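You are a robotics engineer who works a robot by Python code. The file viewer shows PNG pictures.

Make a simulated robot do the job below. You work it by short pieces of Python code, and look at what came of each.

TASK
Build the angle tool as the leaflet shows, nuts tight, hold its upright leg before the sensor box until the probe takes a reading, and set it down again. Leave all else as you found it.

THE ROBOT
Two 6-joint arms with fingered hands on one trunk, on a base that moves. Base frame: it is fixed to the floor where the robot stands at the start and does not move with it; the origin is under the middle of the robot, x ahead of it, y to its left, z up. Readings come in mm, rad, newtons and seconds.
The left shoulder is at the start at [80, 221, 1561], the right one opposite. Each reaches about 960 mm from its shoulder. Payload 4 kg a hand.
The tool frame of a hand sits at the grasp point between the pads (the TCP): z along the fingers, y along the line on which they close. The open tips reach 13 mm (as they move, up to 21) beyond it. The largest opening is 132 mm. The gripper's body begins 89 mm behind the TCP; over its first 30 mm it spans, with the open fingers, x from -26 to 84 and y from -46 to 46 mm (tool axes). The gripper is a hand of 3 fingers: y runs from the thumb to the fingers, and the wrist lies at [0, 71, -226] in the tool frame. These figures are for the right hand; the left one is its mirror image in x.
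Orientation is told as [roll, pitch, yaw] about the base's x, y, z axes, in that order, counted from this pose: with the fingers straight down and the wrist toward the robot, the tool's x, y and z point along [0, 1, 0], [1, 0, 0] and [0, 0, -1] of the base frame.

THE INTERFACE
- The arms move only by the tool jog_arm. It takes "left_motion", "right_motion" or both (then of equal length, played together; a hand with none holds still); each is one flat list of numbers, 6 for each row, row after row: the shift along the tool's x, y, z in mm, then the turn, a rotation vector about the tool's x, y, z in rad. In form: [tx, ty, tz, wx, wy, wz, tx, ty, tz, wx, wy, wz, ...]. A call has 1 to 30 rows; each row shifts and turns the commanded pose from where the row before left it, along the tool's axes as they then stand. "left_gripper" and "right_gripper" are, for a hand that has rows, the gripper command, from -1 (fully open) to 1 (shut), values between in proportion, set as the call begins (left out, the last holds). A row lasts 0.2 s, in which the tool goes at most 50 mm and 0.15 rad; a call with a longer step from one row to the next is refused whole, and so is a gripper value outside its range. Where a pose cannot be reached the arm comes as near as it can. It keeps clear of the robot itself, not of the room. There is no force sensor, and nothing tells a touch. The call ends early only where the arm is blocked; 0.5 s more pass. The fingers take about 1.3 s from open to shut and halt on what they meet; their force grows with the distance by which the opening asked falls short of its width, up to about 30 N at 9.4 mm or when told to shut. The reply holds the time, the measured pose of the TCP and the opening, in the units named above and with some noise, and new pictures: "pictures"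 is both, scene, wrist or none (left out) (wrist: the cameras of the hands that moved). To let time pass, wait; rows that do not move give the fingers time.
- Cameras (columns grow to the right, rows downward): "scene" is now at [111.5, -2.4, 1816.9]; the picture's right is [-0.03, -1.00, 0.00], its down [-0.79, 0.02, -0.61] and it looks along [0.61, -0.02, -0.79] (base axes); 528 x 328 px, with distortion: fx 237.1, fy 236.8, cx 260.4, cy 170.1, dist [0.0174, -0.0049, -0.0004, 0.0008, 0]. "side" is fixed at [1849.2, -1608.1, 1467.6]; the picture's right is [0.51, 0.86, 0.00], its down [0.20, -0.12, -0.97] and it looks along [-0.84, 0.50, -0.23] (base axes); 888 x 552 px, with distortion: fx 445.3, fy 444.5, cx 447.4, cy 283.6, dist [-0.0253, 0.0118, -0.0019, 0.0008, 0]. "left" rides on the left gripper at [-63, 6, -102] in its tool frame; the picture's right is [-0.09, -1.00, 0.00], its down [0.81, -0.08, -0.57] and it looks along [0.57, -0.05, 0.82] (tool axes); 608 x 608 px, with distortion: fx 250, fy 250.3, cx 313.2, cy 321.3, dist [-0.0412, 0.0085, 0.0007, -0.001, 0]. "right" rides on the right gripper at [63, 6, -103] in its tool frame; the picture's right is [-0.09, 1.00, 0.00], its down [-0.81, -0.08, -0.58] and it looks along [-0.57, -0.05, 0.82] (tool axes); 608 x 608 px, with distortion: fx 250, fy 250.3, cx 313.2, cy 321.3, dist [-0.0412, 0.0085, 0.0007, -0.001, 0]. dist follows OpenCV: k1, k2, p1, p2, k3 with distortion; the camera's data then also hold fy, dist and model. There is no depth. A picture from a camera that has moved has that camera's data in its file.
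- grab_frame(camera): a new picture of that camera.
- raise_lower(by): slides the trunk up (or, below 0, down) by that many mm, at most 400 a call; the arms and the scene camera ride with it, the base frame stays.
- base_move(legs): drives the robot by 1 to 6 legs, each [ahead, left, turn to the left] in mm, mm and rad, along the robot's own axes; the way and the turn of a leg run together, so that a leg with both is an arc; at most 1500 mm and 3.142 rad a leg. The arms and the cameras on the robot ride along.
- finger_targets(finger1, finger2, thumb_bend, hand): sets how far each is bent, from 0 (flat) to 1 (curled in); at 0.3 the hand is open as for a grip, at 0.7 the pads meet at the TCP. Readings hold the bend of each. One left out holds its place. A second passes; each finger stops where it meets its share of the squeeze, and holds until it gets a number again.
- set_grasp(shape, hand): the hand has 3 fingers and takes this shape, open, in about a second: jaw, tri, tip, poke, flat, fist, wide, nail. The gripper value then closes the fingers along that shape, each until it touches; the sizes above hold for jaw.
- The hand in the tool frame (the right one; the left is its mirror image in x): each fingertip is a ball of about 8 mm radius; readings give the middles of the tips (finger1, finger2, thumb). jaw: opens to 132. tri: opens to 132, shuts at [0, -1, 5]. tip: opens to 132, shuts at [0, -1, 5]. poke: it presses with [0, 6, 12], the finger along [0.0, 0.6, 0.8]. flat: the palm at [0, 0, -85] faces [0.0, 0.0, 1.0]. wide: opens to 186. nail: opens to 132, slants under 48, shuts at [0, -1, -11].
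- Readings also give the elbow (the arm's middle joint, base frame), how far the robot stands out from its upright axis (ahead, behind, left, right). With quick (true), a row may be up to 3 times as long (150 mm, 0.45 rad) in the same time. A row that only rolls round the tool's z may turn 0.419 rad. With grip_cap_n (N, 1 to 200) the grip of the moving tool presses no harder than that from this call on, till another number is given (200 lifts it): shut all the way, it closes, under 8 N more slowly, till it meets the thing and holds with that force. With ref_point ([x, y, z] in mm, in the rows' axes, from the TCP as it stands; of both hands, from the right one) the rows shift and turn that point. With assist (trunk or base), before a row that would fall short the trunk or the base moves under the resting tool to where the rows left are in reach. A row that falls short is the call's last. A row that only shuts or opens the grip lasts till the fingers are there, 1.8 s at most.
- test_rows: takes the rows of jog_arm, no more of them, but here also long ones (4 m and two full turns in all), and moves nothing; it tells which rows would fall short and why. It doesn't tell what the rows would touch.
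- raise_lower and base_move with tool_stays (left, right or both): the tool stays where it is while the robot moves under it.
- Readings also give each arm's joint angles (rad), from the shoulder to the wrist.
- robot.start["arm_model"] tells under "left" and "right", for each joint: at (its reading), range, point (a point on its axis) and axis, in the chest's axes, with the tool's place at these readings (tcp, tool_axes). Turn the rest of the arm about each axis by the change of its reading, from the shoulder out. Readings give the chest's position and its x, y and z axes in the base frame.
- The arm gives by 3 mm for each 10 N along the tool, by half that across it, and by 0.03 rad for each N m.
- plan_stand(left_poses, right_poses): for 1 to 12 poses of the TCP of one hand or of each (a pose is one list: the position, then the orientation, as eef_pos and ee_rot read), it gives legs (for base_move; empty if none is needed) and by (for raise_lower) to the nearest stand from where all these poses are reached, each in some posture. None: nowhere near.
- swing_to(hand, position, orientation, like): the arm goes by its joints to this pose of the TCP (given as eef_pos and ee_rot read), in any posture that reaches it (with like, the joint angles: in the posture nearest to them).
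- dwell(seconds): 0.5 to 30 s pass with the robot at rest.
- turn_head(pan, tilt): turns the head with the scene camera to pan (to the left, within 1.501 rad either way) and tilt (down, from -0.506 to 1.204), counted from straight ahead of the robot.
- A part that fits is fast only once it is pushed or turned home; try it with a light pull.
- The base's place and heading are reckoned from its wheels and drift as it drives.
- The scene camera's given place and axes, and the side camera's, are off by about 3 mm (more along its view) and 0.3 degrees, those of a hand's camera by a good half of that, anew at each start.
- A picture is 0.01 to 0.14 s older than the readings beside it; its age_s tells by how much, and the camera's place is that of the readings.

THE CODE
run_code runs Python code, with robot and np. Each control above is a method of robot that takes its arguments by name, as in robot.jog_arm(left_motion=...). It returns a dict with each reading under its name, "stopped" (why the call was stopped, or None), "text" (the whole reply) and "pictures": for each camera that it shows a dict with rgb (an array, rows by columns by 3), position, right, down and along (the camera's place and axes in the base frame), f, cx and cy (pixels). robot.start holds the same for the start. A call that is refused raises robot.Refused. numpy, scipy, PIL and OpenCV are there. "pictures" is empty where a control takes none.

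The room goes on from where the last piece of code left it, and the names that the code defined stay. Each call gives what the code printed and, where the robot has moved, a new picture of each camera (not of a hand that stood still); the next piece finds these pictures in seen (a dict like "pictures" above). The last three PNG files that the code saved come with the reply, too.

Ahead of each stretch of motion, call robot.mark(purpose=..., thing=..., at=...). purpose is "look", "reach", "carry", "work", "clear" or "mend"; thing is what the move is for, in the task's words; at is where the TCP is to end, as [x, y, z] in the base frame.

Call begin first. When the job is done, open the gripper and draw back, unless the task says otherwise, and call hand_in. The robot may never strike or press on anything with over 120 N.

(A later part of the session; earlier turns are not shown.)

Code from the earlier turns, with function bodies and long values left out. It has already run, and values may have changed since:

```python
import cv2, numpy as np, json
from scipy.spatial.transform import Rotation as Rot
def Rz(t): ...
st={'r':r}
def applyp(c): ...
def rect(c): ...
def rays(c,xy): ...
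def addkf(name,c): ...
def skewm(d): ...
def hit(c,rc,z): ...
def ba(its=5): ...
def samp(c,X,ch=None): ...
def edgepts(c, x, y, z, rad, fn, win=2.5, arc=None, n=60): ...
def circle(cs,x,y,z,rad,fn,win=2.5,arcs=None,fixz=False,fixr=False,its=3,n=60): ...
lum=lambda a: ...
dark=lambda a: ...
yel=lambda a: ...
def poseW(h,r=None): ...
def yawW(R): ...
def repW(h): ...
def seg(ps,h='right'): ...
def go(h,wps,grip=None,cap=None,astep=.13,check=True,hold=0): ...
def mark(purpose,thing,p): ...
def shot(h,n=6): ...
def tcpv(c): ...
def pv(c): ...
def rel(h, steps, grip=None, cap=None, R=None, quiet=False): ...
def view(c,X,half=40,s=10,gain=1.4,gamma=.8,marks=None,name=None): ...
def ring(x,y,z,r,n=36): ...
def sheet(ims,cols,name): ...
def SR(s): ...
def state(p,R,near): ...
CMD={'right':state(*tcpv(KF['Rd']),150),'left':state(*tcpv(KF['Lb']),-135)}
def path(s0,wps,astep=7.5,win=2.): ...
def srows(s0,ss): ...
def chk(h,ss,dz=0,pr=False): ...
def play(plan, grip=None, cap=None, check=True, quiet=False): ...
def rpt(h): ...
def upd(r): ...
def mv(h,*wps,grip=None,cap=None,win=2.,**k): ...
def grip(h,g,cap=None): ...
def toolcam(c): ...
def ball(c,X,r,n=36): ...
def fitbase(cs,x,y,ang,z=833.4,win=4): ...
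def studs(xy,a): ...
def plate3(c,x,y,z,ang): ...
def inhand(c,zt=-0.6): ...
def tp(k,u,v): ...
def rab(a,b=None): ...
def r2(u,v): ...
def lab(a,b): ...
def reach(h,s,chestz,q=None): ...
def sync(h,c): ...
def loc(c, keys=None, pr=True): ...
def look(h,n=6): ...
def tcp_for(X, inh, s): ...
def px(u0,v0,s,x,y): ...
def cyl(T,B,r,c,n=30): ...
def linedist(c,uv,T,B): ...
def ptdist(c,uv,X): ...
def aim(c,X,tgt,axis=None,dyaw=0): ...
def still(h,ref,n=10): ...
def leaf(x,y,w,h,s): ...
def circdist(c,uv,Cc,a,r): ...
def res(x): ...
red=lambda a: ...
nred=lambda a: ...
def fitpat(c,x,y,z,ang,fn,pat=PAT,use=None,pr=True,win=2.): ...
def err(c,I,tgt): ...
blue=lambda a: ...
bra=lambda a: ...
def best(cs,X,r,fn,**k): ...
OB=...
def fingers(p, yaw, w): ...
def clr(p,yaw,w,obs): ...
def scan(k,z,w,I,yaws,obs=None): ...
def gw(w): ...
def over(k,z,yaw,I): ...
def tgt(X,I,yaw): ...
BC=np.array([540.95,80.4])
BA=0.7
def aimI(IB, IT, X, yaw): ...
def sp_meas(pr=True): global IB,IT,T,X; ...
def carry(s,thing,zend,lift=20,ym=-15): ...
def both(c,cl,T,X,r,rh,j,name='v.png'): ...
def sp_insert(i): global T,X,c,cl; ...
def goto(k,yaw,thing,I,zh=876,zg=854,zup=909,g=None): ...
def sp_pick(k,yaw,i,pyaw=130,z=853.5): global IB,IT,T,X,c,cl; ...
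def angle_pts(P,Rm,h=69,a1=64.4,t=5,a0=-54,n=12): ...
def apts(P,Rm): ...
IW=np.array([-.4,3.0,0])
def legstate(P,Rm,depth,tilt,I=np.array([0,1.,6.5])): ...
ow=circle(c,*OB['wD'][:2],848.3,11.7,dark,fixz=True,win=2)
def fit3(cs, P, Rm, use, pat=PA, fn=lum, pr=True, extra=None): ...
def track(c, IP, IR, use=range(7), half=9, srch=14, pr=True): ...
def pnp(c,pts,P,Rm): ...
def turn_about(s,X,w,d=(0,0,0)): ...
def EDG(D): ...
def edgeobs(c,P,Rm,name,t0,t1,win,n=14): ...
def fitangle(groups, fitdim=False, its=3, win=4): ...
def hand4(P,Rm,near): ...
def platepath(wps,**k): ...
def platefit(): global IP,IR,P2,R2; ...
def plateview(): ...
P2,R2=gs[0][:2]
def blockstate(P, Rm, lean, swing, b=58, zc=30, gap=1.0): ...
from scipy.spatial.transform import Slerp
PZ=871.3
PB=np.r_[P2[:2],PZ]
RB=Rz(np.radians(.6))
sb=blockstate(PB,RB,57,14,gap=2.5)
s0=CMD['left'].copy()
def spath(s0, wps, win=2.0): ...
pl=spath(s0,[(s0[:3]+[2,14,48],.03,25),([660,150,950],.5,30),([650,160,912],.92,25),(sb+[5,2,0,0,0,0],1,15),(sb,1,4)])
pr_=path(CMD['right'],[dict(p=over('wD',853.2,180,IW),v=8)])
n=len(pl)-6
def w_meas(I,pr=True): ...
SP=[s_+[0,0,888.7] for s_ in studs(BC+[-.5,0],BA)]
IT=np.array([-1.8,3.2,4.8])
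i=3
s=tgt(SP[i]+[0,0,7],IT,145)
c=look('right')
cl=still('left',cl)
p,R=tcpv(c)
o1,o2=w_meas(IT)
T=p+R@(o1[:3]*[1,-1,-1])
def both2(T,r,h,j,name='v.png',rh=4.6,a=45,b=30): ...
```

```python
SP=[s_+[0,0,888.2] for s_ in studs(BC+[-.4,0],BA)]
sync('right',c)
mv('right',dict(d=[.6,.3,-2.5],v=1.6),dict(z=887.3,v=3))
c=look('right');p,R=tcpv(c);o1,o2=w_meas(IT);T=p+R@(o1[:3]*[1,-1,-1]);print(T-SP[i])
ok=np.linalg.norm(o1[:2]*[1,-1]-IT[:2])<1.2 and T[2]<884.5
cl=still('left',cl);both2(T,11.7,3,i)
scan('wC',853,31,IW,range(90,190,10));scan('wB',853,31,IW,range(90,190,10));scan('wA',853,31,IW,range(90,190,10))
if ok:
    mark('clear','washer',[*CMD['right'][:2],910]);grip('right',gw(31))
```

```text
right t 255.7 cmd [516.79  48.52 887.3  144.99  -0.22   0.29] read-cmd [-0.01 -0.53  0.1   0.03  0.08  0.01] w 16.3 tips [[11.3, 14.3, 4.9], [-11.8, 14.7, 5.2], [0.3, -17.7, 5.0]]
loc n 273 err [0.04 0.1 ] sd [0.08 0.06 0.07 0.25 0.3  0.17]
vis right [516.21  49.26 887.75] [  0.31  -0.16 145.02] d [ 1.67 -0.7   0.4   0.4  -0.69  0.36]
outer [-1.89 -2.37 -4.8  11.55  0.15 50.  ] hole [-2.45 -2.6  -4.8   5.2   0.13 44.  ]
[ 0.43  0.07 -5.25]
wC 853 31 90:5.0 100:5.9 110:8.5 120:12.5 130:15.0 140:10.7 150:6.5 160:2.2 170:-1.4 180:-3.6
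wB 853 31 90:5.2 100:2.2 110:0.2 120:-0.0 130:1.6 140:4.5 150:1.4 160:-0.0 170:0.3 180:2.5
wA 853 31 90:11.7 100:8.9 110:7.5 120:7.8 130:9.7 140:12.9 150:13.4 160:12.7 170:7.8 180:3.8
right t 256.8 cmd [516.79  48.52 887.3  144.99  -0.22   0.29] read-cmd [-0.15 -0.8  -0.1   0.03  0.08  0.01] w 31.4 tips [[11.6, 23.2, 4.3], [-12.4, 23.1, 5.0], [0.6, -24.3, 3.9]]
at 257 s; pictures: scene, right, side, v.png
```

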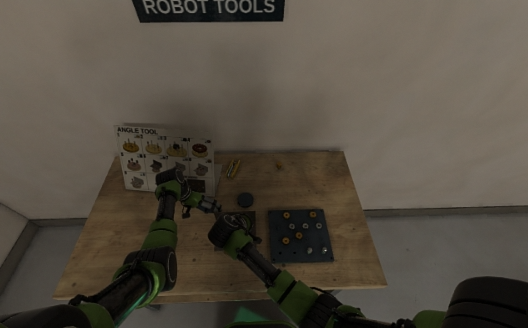

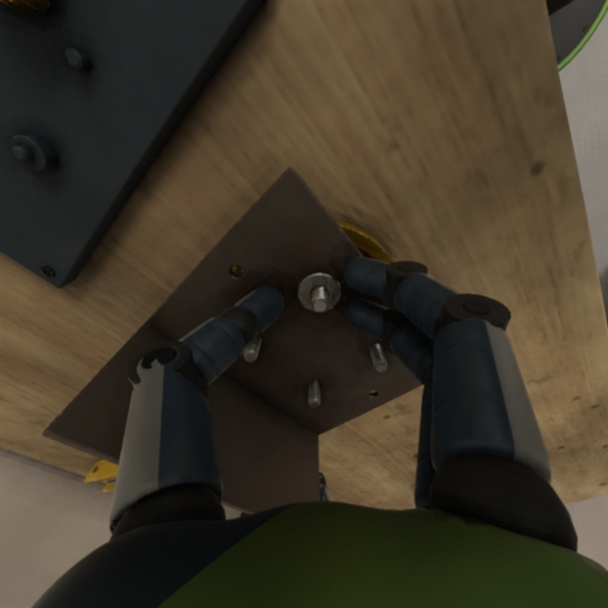

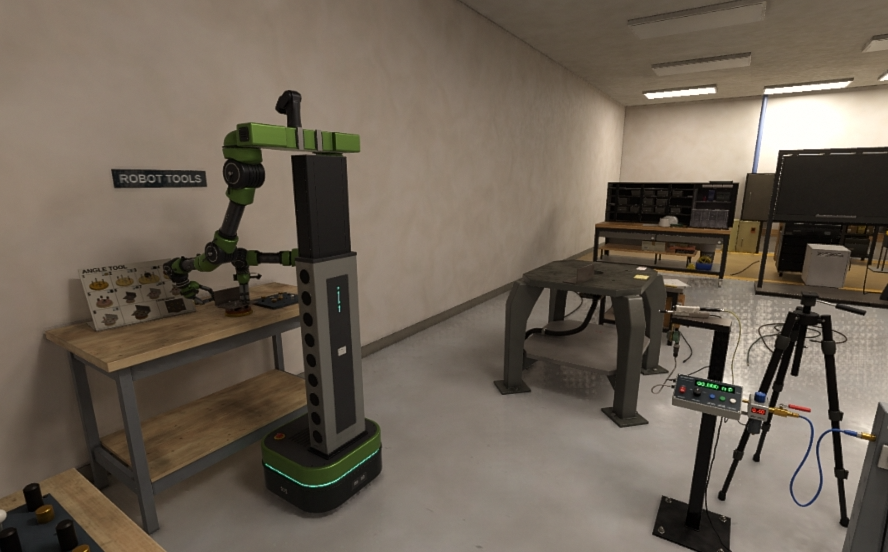

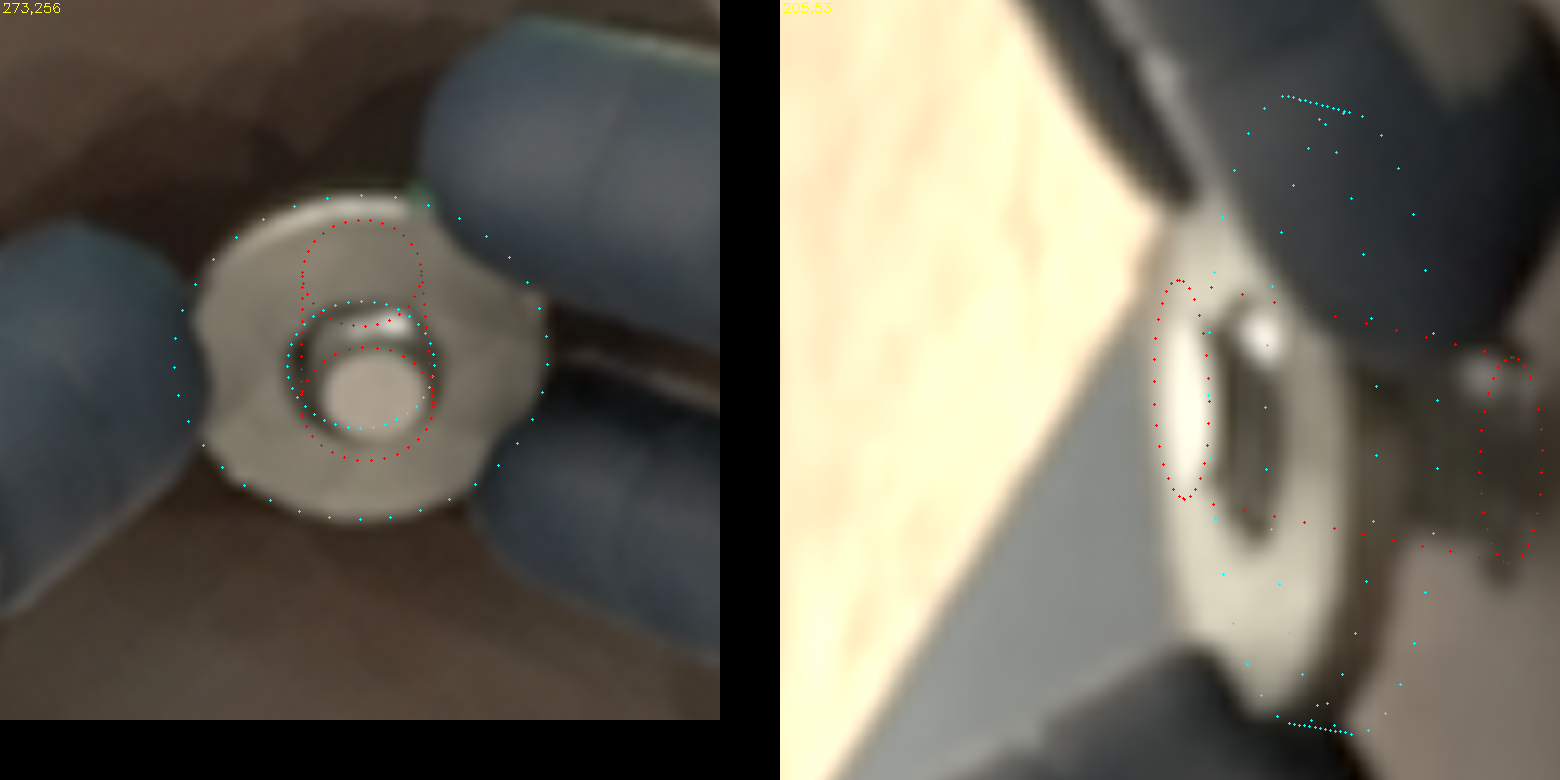

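```python
def goto2(k,yaw,thing,I,zh=874,zg=853,zup=909,g=None,via=None):
    s=over(k,zh,yaw,I);mark('reach',thing,[*s[:2],zg]);s0=CMD['right'].copy();s0[2]=zup
    m=np.array([min(s0[0]+10,548),-35,zup,(s0[3]*2+yaw)/3,0,0]) if via is None else np.array(via,float)
    mv('right',dict(z=zup,v=18),dict(p=m,v=42),dict(p=s+[0,0,12,0,0,0],v=45),dict(p=s,v=15),grip=g)
def w_pick(k,yaw,i,pyaw,via):
    global c,cl,IT,T,ow
    c=look('right');ow=circle(c,*OB[k][:2],848.3,11.7,dark,fixz=True,win=2);print(ow);assert ow[4]<.25
    sync('right',c);OB[k]=(ow[0],ow[1],11.8,848.5)
    mv('right',dict(p=over(k,853.3,yaw,IW),v=10));grip('right',gw(12),8)
    c=look('right');p,R=tcpv(c);IT=R.T@(ow[:3]-p);print('was',IT);IT[2]-=1.1;o1,o2=w_meas(IT);IT=o1[:3]*[1,-1,-1]
    if not(15<st['r']['right_grip_width']<20.5 and np.linalg.norm(IT[:2]-[-1,3])<2.5):
        view(c,p+R@IT,half=50,s=10,gain=1.8,gamma=.75,name='b.png');raise Exception('check')
    sync('right',c);del OB[k];s=tgt(SP[i]+[0,0,8],IT,pyaw);mark('carry','washer',[*s[:2],888])
    mv('right',dict(d=[0,0,10],v=6),dict(d=[0,8,25],v=22),dict(p=via,v=42),dict(p=s+[0,0,9,0,0,0],v=32),dict(p=s,v=6))
    c=look('right');cl=still('left',cl);p,R=tcpv(c);o1,o2=w_meas(IT);IT=o1[:3]*[1,-1,-1];T=p+R@IT;print(T-SP[i]);both2(T,11.7,3,i)
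goto2('wC',130,'washer',IW)
i=2;w_pick('wC',130,i,135,[535,-20,912,133])
```

```text
right t 259.2 cmd [ 585.62 -149.46  874.    130.      0.      0.  ] read-cmd [ 1.27  1.69  0.   -0.11  0.51 -0.25] w 31.6 tips [[11.6, 23.2, 4.3], [-12.4, 23.1, 5.0], [0.1, -24.3, 4.1]]
loc n 264 err [0.05 0.07] sd [0.07 0.16 0.1  0.37 0.25 0.36]
vis right [ 585.01 -148.69  873.19] [ -0.51  -0.13 129.97] d [ 0.77  0.1   0.94  1.99 -1.28  0.37]
[ 583.9  -146.68  848.3    11.63    0.06   60.  ]
right t 260.4 cmd [ 585.52 -149.24  853.3   130.      0.      0.  ] read-cmd [ 0.92  0.02  0.7  -0.11 -0.02  0.21] w 31.6 tips [[11.6, 23.2, 4.3], [-12.4, 23.1, 5.0], [0.1, -24.3, 4.1]]
right t 261.7 cmd [ 585.52 -149.24  853.3   130.      0.      0.  ] read-cmd [ 1.01  0.19  0.6  -0.11 -0.1   0.29] w 17.3 tips [[11.9, 15.8, 4.1], [-12.4, 15.2, 4.5], [0.2, -14.7, 4.2]]
loc n 257 err [0.05 0.08] sd [0.09 0.16 0.11 0.38 0.26 0.4 ]
vis right [ 585.44 -149.07  853.47] [  0.31  -0.08 129.96] d [-0.42 -0.66 -0.49  2.46 -1.86 -0.65]
was [-0.38  2.81  5.17]
outer [ 0.   -3.64 -4.07 11.53  0.15 43.  ] hole [ 0.23 -3.77 -4.07  4.35  0.13 60.  ]
right t 265.0 cmd [516.79 105.51 900.27 135.     0.     0.  ] read-cmd [-0.18 -0.33  0.83  0.05  0.04 -0.04] w 15.5 tips [[12.1, 16.0, 5.3], [-12.6, 13.8, 4.9], [0.2, -14.7, 4.2]]
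loc n 352 err [0.03 0.07] sd [0.1  0.05 0.09 0.27 0.36 0.19]
vis right [516.21 104.17 901.12] [  0.06   0.08 135.05] d [-0.7  -0.61 -0.72 -0.74 -0.76  0.9 ]
outer [-0.68 -4.59 -4.07 11.62  0.13 35.  ] hole [-0.28 -4.49 -4.07  4.36  0.06 60.  ]
[-0.76 -0.19  8.85]
at 265 s; pictures: scene, right, side, v.png
```

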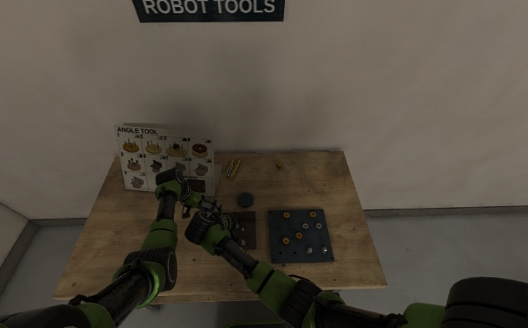

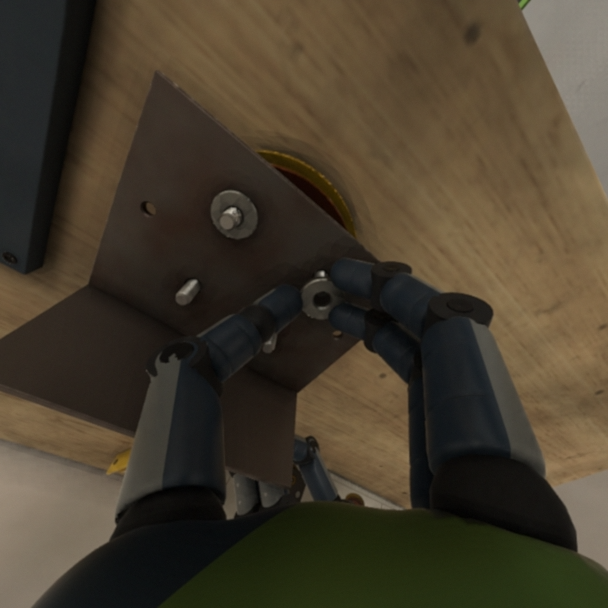

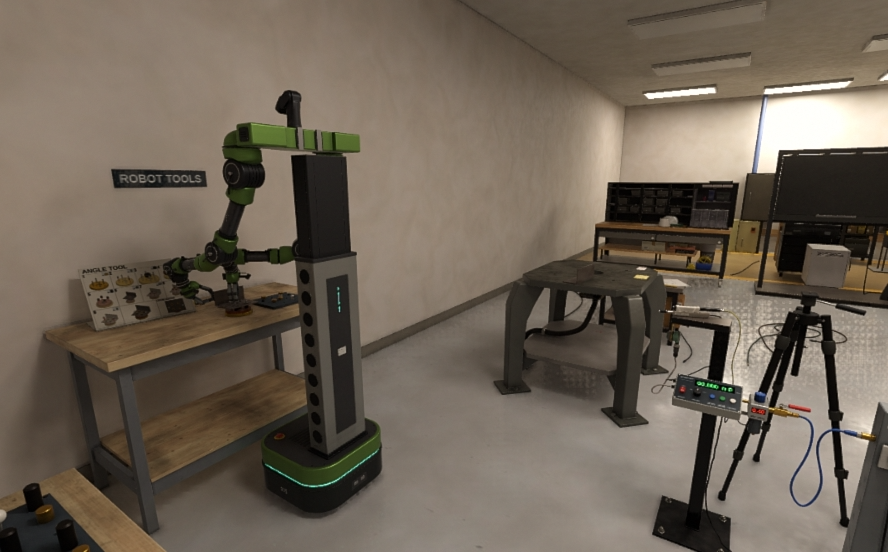

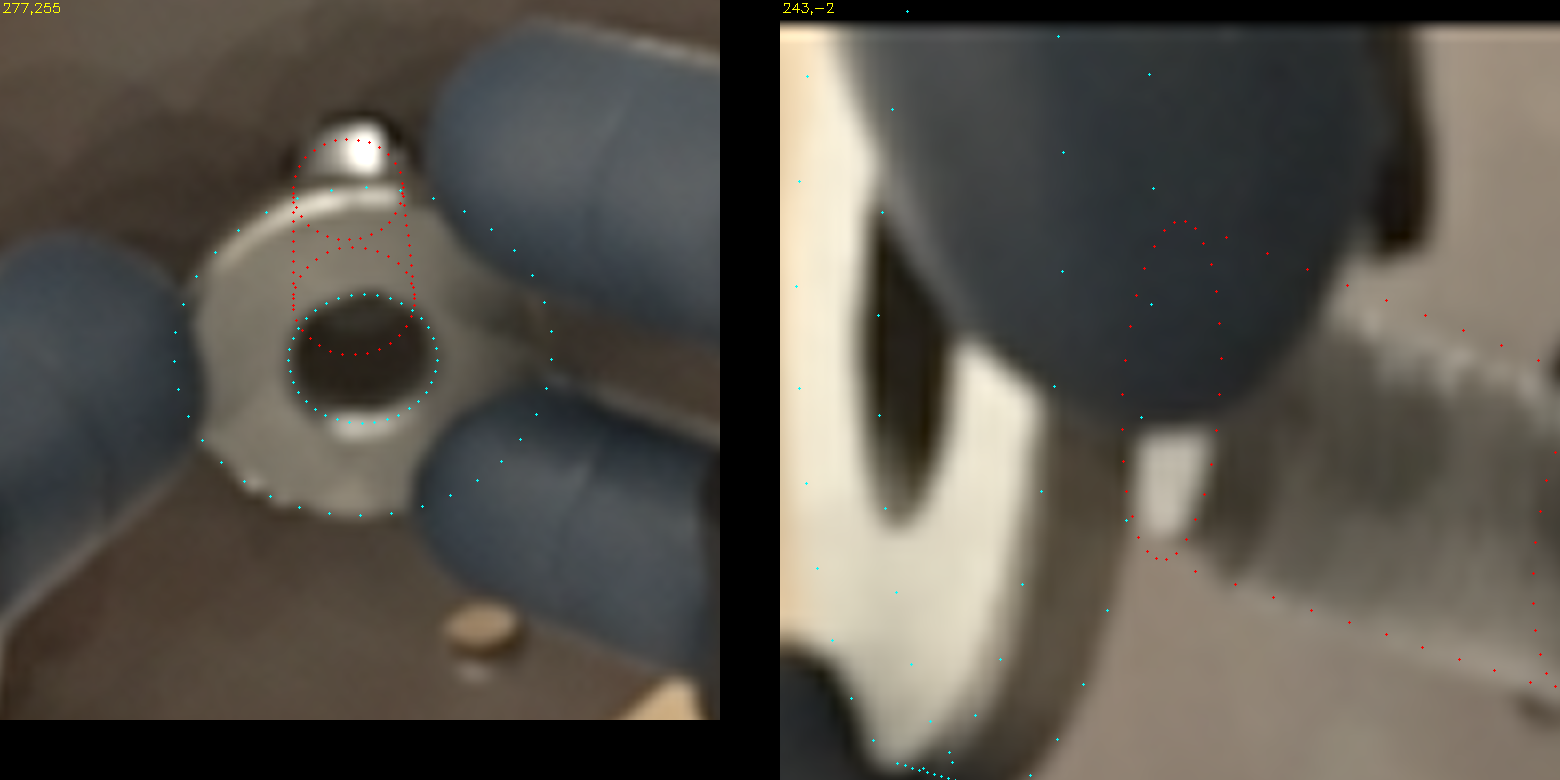

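```python
def w_insert(i,dxy):
    global c,cl,T
    sync('right',c)
    mv('right',dict(d=[*dxy,-3],v=2),dict(z=887.3,v=3.5))
    c=look('right');p,R=tcpv(c);o1,o2=w_meas(IT);T=p+R@(o1[:3]*[1,-1,-1]);print(T-SP[i])
    cl=still('left',cl);both2(T,11.7,3,i,name='v0.png')
    if not(np.linalg.norm(o1[:2]*[1,-1]-IT[:2])<1.5 and T[2]<885): raise Exception('check')
    mark('clear','washer',[*CMD['right'][:2],910]);grip('right',gw(31))
w_insert(i,(.8,.5))
cl=still('left',cl);view(cl,np.r_[BC,878],half=120,s=5,gain=2.2,gamma=.7,name='b.png');
```

```text
right t 267.0 cmd [517.01 104.67 887.3  135.05  -0.1   -0.01] read-cmd [ 1.34  0.35 -1.3  -0.    0.14 -0.03] w 13.5 tips [[11.7, 13.4, 4.5], [-12.1, 13.6, 3.6], [0.4, -13.6, 3.2]]
loc n 347 err [0.03 0.09] sd [0.1  0.05 0.09 0.25 0.36 0.2 ]
vis right [517.44 104.65 886.65] [  0.05   0.07 135.04] d [ 0.44 -0.12  0.19  1.35 -0.06  1.15]
outer [-0.57 -5.09 -4.07 11.04  0.28 37.  ] hole [-1.44 -5.89 -4.07  3.23  0.18 29.  ]
[ 0.03  0.57 -5.63]
right t 268.2 cmd [517.01 104.67 887.3  135.05  -0.1   -0.01] read-cmd [ 1.39  0.44 -1.4  -0.    0.14 -0.03] w 31.1 tips [[12.5, 22.8, 5.1], [-12.1, 24.1, 5.5], [0.5, -25.4, 4.1]]
at 268 s; pictures: scene, right, side, v0.png, b.png
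```

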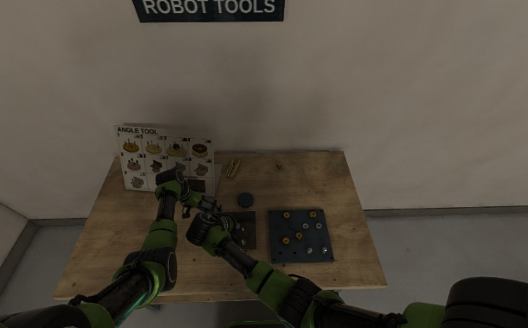

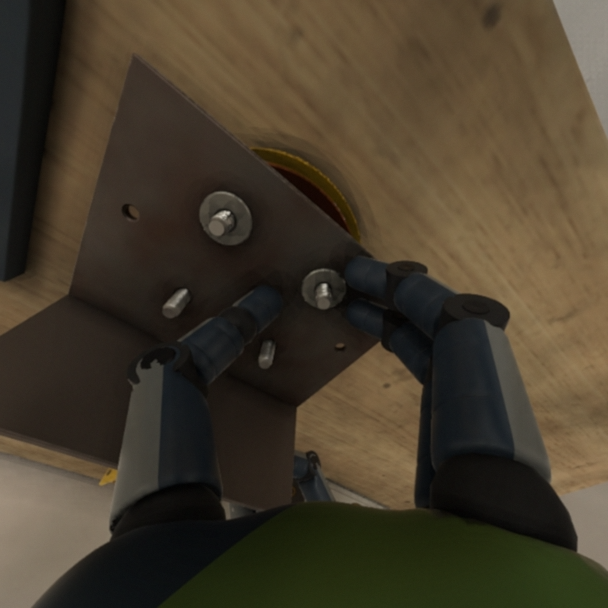

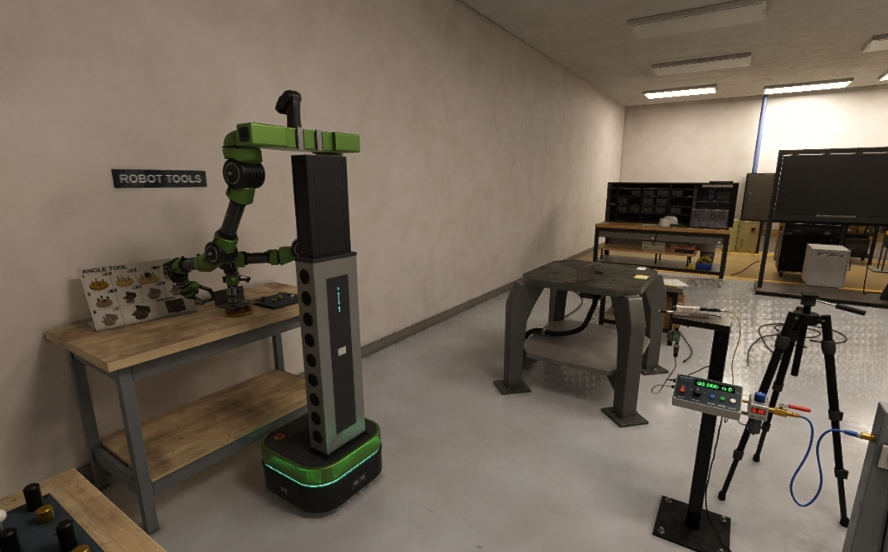

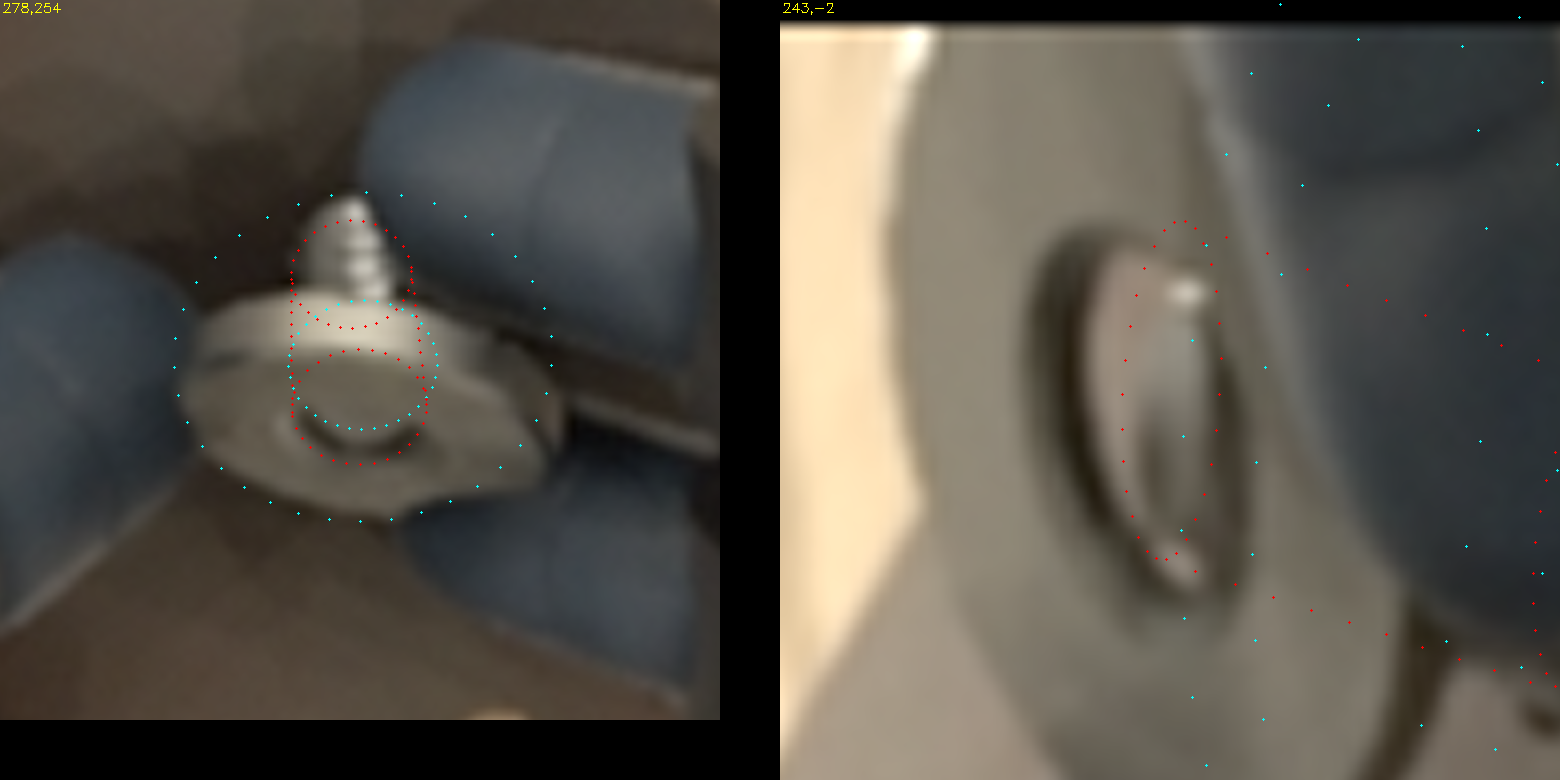

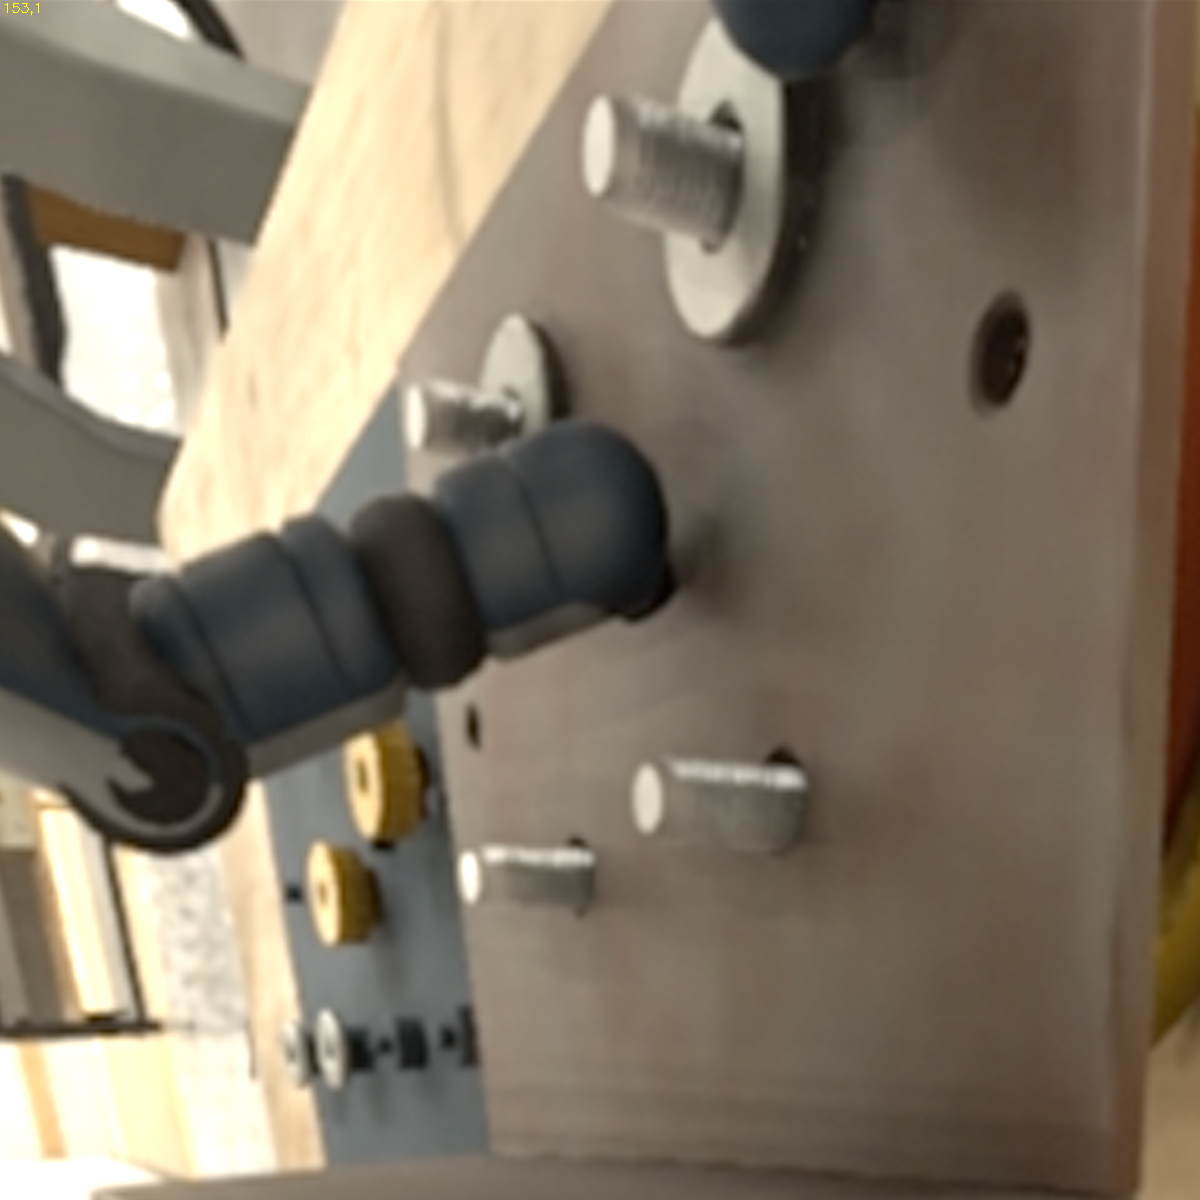

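```python
def w_pick(k,yaw,i,pyaw,vias):
    global c,cl,IT,T,ow
    c=look('right');ow=circle(c,*OB[k][:2],848.3,11.7,dark,fixz=True,win=2);print(ow);assert ow[4]<.25
    sync('right',c);OB[k]=(ow[0],ow[1],11.8,848.5)
    mv('right',dict(p=over(k,852.9,yaw,IW),v=10));grip('right',gw(15),4)
    c=look('right');p,R=tcpv(c);IT=R.T@(ow[:3]-p);print('was',IT);IT[2]-=.5;o1,o2=w_meas(IT);IT=o1[:3]*[1,-1,-1]
    if not(16.5<st['r']['right_grip_width']<21.5 and np.linalg.norm(IT[:2]-[-1,3])<2.5):
        view(c,p+R@IT,half=50,s=10,gain=1.8,gamma=.75,name='b.png');raise Exception('check')
    sync('right',c);del OB[k];s=tgt(SP[i]+[0,0,7],IT,pyaw);mark('carry','washer',[*s[:2],888])
    mv('right',dict(d=[0,0,10],v=6),dict(d=[0,8,25],v=22),*[dict(p=v_,v=42) for v_ in vias],dict(p=s+[-2,-2,8,0,0,0],v=28),dict(p=s,v=6))
    c=look('right');cl=still('left',cl);p,R=tcpv(c);o1,o2=w_meas(IT);IT=o1[:3]*[1,-1,-1];T=p+R@IT;print(T-SP[i]);both2(T,11.7,3,i)
print(chk('right',[np.array(s_,float) for s_ in ([550,-30,909,108,0,0],[552,40,909,108,0,0],[566,104,908,108,0,0],[567,48,908,108,0,0])],pr=True))
goto2('wA',105,'washer',IW,via=[535,-40,909,125,0,0])
i=0;w_pick('wA',105,i,108,[[552,-30,909,108],[553,50,910,108]])
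```

```text
[550. -30. 909. 108.   0.   0.] [-0.61  0.2   1.47 -0.69 -1.84 -1.41] 0.0
[552.  40. 909. 108.   0.   0.] [-0.72  0.33  1.3  -0.67 -1.87 -1.29] 0.0
[566. 104. 908. 108.   0.   0.] [-0.79  0.51  1.02 -0.63 -1.83 -1.17] 0.0
[567.  48. 908. 108.   0.   0.] [-0.71  0.38  1.22 -0.66 -1.84 -1.28] 0.0
0.0025689004691243217
right t 271.3 cmd [ 584.39 -261.6   874.    105.      0.      0.  ] read-cmd [ 2.4  -2.   -2.3  -0.03  0.14 -0.08] w 30.5 tips [[12.5, 22.8, 5.1], [-11.6, 24.4, 5.7], [0.4, -24.0, 3.4]]
loc n 371 err [0.04 0.09] sd [0.08 0.11 0.1  0.32 0.48 0.34]
vis right [ 585.33 -261.91  872.25] [ -0.09  -0.09 104.99] d [-0.44  0.64 -0.73 -0.76  0.75 -1.37]
[ 584.19 -258.33  848.3    11.62    0.07   60.  ]
right t 272.4 cmd [ 584.58 -261.33  852.9   105.      0.      0.  ] read-cmd [ 0.95  1.48 -2.   -0.03  0.14 -0.08] w 30.5 tips [[12.5, 22.8, 5.1], [-11.6, 24.4, 5.7], [0.4, -24.0, 3.4]]
right t 273.6 cmd [ 584.58 -261.33  852.9   105.      0.      0.  ] read-cmd [ 0.72  1.48 -2.1  -0.03  0.14 -0.08] w 18.5 tips [[12.0, 15.9, 4.7], [-11.7, 17.4, 5.5], [0.4, -15.9, 3.0]]
loc n 348 err [0.03 0.06] sd [0.07 0.11 0.1  0.26 0.43 0.36]
vis right [ 584.09 -260.61  853.3 ] [ -0.19  -0.07 104.98] d [ 0.09  0.3   0.2   1.25  0.63 -1.73]
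was [-0.67  2.18  5.  ]
outer [-0.74 -3.08 -4.5  11.5   0.16 56.  ] hole [-0.48 -3.02 -4.5   4.37  0.19 60.  ]
right t 277.2 cmd [566.46 105.56 899.7  108.     0.     0.  ] read-cmd [ 2.08  1.62 -2.8  -0.23 -0.29 -0.03] w 16.8 tips [[12.0, 15.9, 4.7], [-11.6, 16.4, 5.1], [0.4, -15.9, 4.3]]
loc n 239 err [0.05 0.07] sd [0.15 0.11 0.1  0.24 0.59 0.28]
vis right [565.92 106.1  897.9 ] [  0.13   0.28 107.78] d [-0.27 -0.4   1.11  0.23 -0.37  0.47]
outer [-0.51 -3.17 -4.5  11.4   0.1  54.  ] hole [-0.18 -3.17 -4.5   4.37  0.08 60.  ]
[-0.77  0.54  5.18]
at 277 s; pictures: scene, right, side, v.png
```

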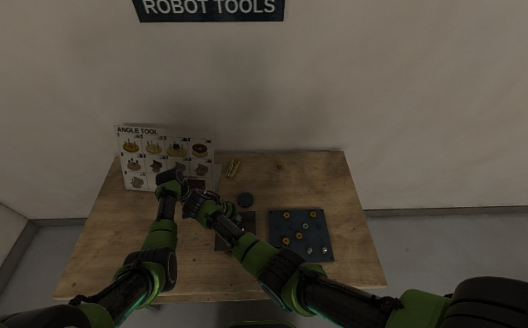

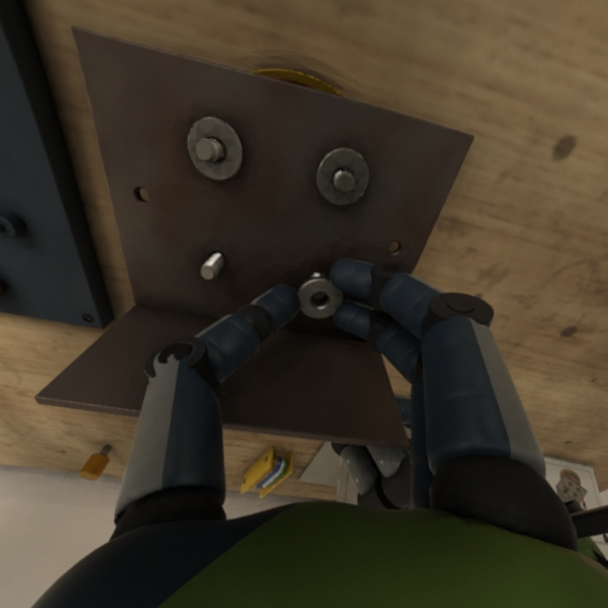

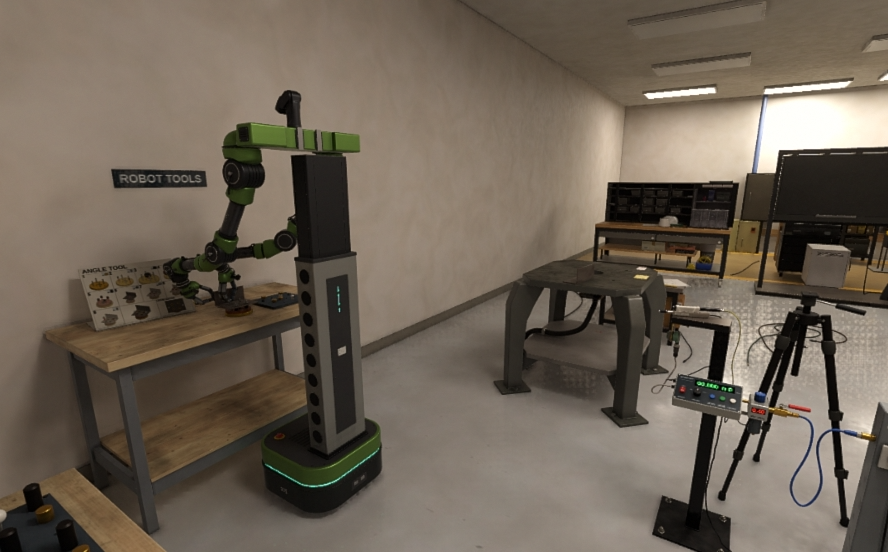

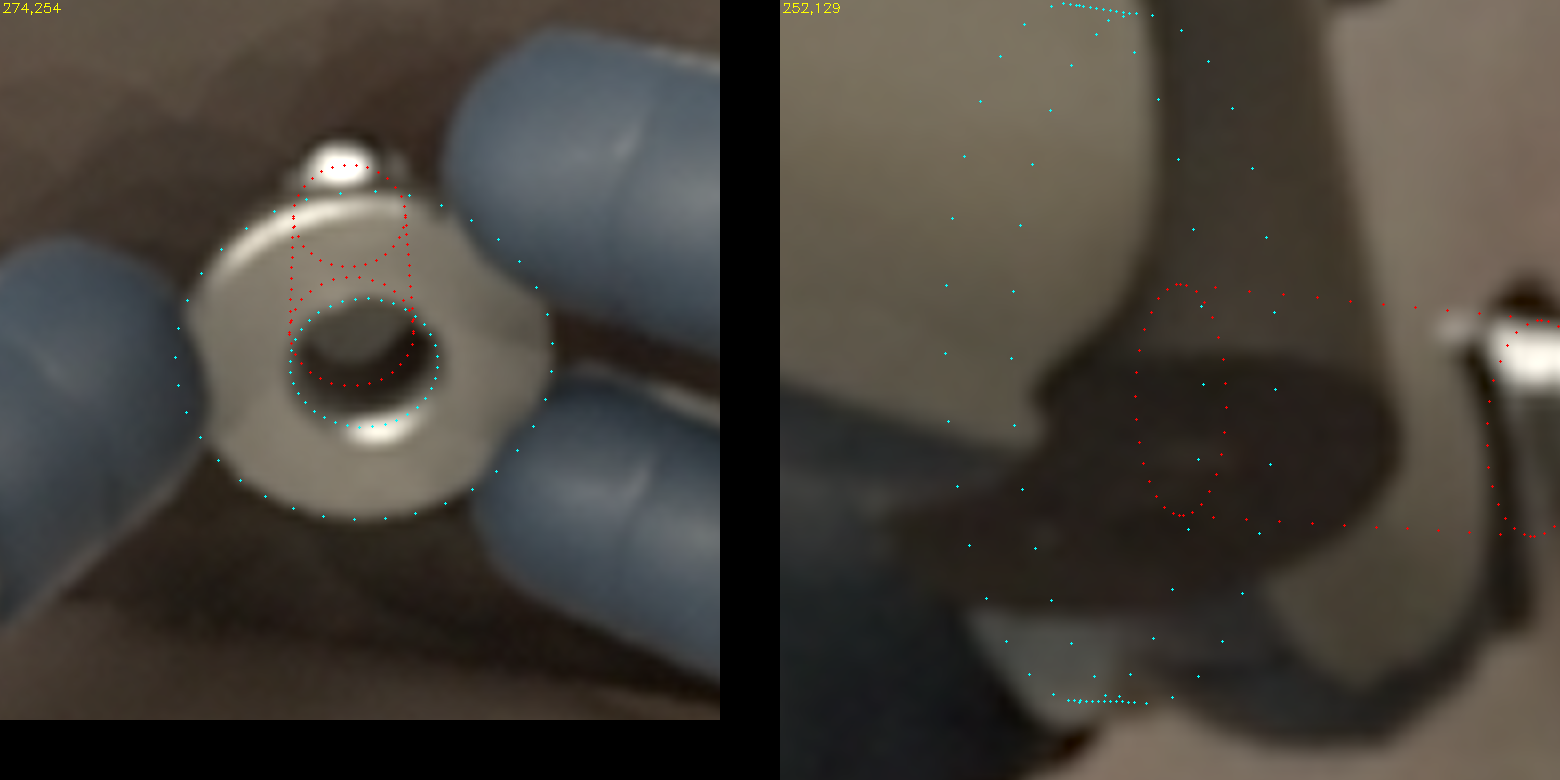

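```python
def w_insert(i,dxy):
    global c,cl,T
    sync('right',c)
    mv('right',dict(d=[*dxy,-1.5],v=1.5),dict(z=887.0,v=3.5))
    c=look('right');p,R=tcpv(c);o1,o2=w_meas(IT);T=p+R@(o1[:3]*[1,-1,-1]);print(T-SP[i])
    cl=still('left',cl);both2(T,11.7,3,i,name='v0.png')
    if not(np.linalg.norm(o1[:2]*[1,-1]-IT[:2])<1.5 and T[2]<885 and abs(o1[3]-11.55)<.3 and o1[4]<.22): raise Exception('check')
    mark('clear','washer',[*CMD['right'][:2],910]);grip('right',gw(31))
w_insert(i,(.55,-.6))
c=look('right');view(c,np.r_[SP[i][:2],875],half=60,s=8,gain=2.2,gamma=.7,name='b.png');
```

```text
right t 278.8 cmd [566.47 105.5  887.   107.78  -0.3    0.04] read-cmd [ 1.95 -0.65 -0.5   0.11  0.12 -0.04] w 16.8 tips [[12.0, 15.9, 4.7], [-11.6, 16.4, 5.1], [0.4, -15.9, 4.3]]
loc n 184 err [0.05 0.07] sd [0.16 0.14 0.12 0.23 0.67 0.32]
vis right [566.78 105.09 887.29] [  0.13   0.24 107.8 ] d [-0.3  -1.7  -1.7   0.79 -0.22  1.63]
outer [-0.44 -3.31 -4.5  11.46  0.07 50.  ] hole [-1.   -3.49 -4.5   5.28  0.1  33.  ]
[-0.03 -0.36 -5.43]
right t 280.0 cmd [566.47 105.5  887.   107.78  -0.3    0.04] read-cmd [ 2.04 -0.7  -0.6   0.11  0.12 -0.04] w 31.1 tips [[11.8, 22.8, 4.8], [-12.3, 23.0, 4.6], [-0.5, -23.7, 3.7]]
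loc n 175 err [0.05 0.07] sd [0.17 0.14 0.12 0.23 0.71 0.34]
vis right [566.88 105.15 887.17] [  0.09   0.25 107.79] d [-0.36 -1.58 -1.76  0.67 -0.5   1.54]
at 280 s; pictures: scene, right, side, v0.png, b.png
```

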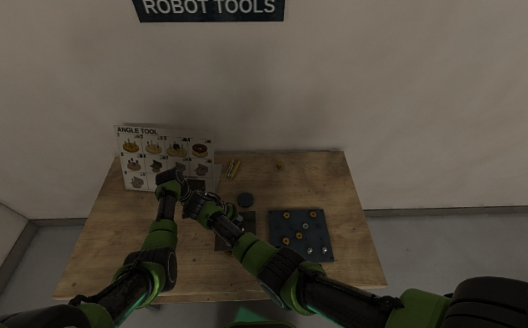

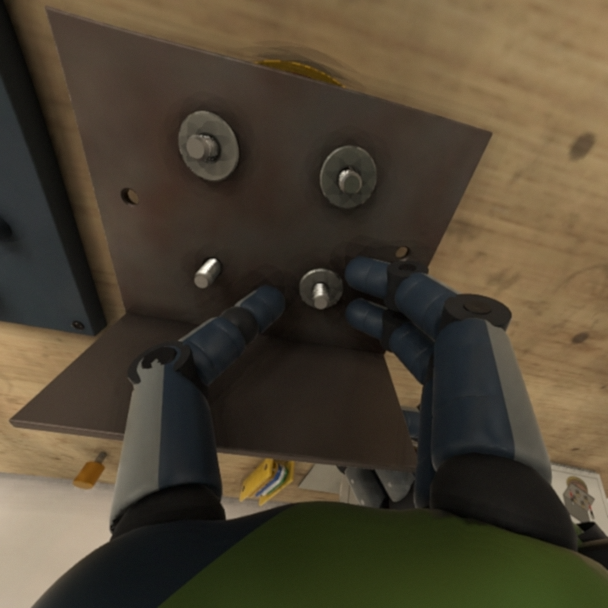

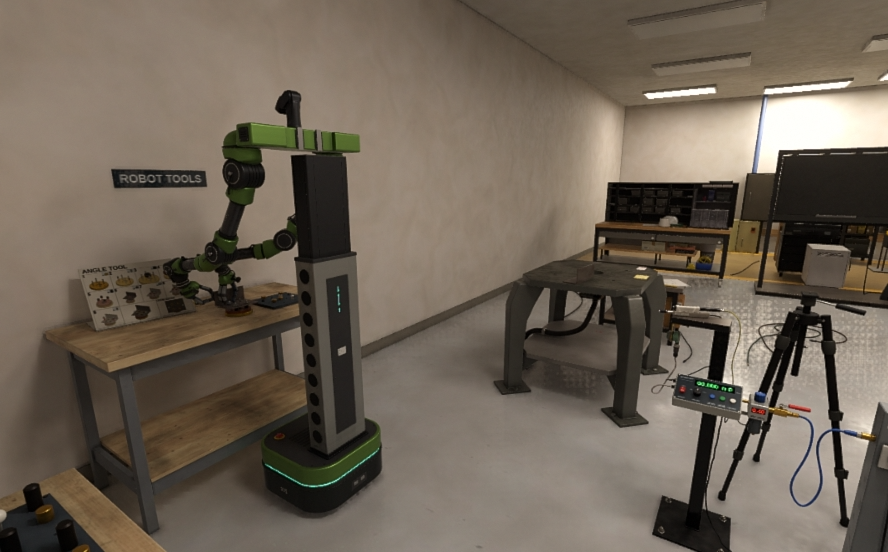

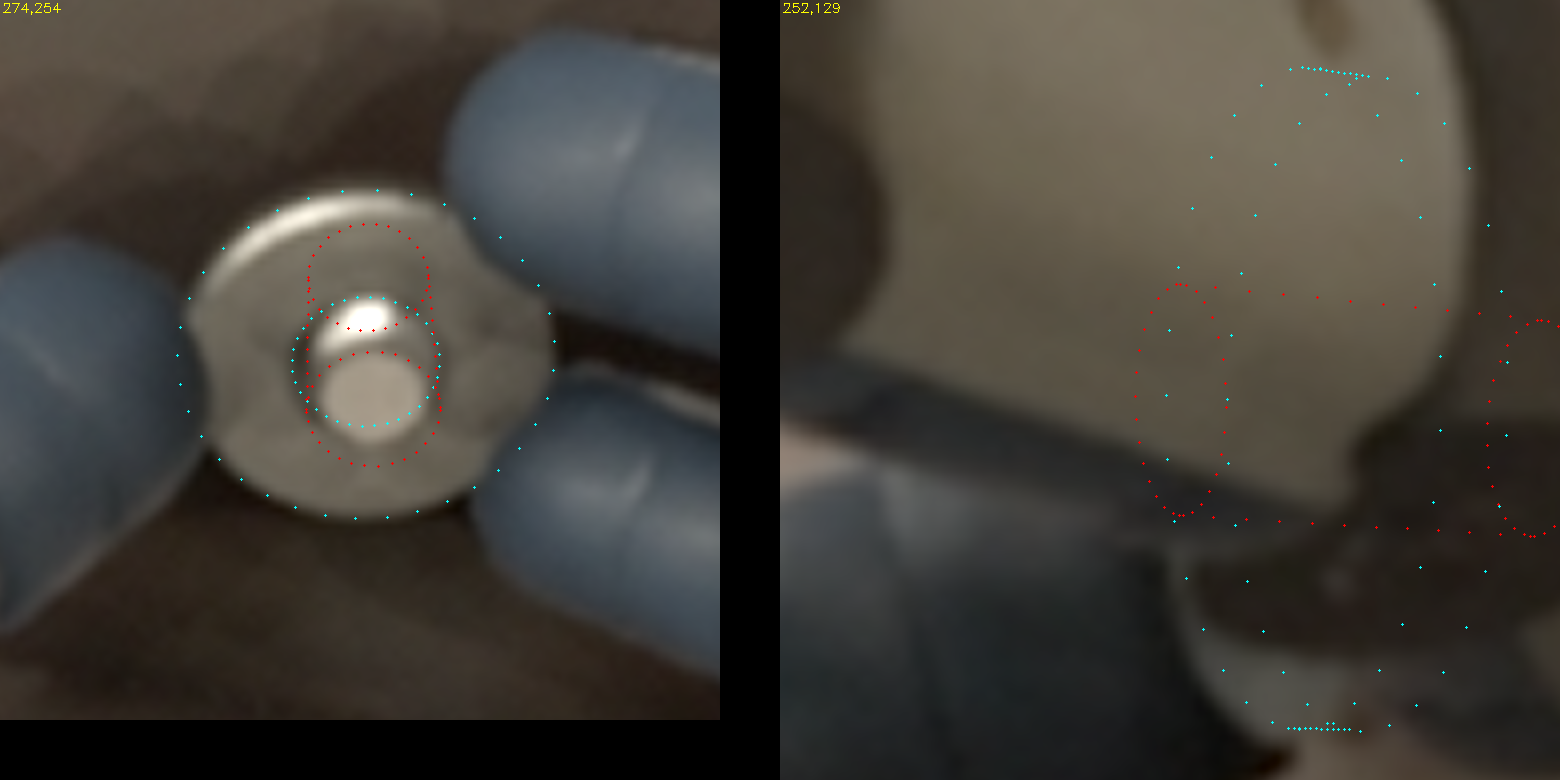

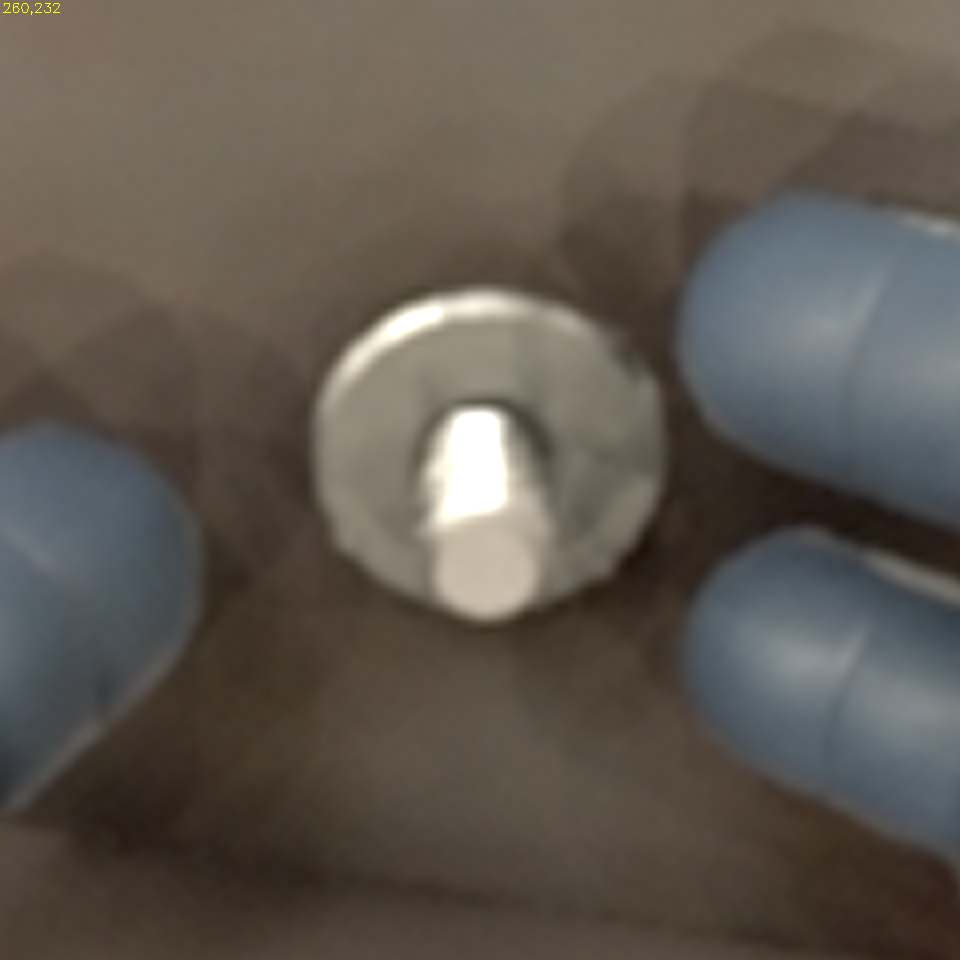

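```python
cW0=c
k='wB';s=over(k,874,90,IW);mark('reach','washer',[*s[:2],853])
mv('right',dict(z=908,v=18),dict(p=[556,50,910,107],v=42),dict(p=[560,-50,908,104],v=45),dict(p=s+[0,0,12,0,0,0],v=45),dict(p=s,v=15))
i=1;w_pick('wB',90,i,105,[[560,-40,909,104]])
```

```text
right t 282.8 cmd [ 583.4 -205.6  874.    90.     0.     0. ] read-cmd [ 1.67 -0.09 -0.3   0.24  0.06  0.34] w 31.4 tips [[11.8, 22.8, 4.8], [-12.3, 23.0, 4.6], [-0.5, -23.7, 3.7]]
loc n 372 err [0.05 0.09] sd [0.1  0.13 0.09 0.33 0.39 0.39]
vis right [ 583.39 -205.34  873.66] [ 0.35 -0.04 90.18] d [-0.45  0.46 -0.95  1.27  0.58 -0.77]
[ 584.13 -202.51  848.3    11.65    0.09   60.  ]
right t 284.2 cmd [ 583.73 -205.51  852.9    90.      0.      0.  ] read-cmd [ 2.81 -0.63 -0.2   0.07  0.06 -0.23] w 31.4 tips [[11.8, 22.8, 4.8], [-12.3, 23.0, 4.6], [-0.5, -23.7, 3.7]]
right t 285.7 cmd [ 583.73 -205.51  852.9    90.      0.      0.  ] read-cmd [ 2.81 -0.63 -0.2   0.18 -0.06 -0.34] w 18.1 tips [[12.2, 16.7, 4.8], [-12.0, 15.2, 5.3], [-0.4, -16.7, 4.2]]
loc n 334 err [0.05 0.07] sd [0.09 0.13 0.08 0.28 0.37 0.43]
vis right [ 584.44 -205.81  854.  ] [-0.19  0.05 90.16] d [-0.3  -0.54  1.49  1.94 -0.71 -0.84]
was [0.33 3.3  5.69]
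outer [ 0.67 -2.75 -5.19 11.57  0.19 54.  ] hole [ 0.4  -3.01 -5.19  4.89  0.09 60.  ]
right t 288.9 cmd [568.25  50.23 900.39 105.     0.     0.  ] read-cmd [ 3.02  0.07 -0.19 -0.32  0.39 -0.13] w 18.5 tips [[12.2, 16.7, 4.8], [-12.0, 15.2, 5.3], [0.2, -15.6, 3.0]]
loc n 204 err [0.06 0.1 ] sd [0.11 0.14 0.08 0.4  0.55 0.19]
vis right [570.18  50.35 900.48] [ -0.13  -0.25 104.64] d [-0.52 -0.37  0.77  0.59 -0.24 -0.27]
outer [ 0.69 -2.94 -5.19 11.54  0.17 53.  ] hole [ 0.96 -3.01 -5.19  4.48  0.06 60.  ]
[1.88 0.32 7.1 ]
at 289 s; pictures: scene, right, side, v.png
```

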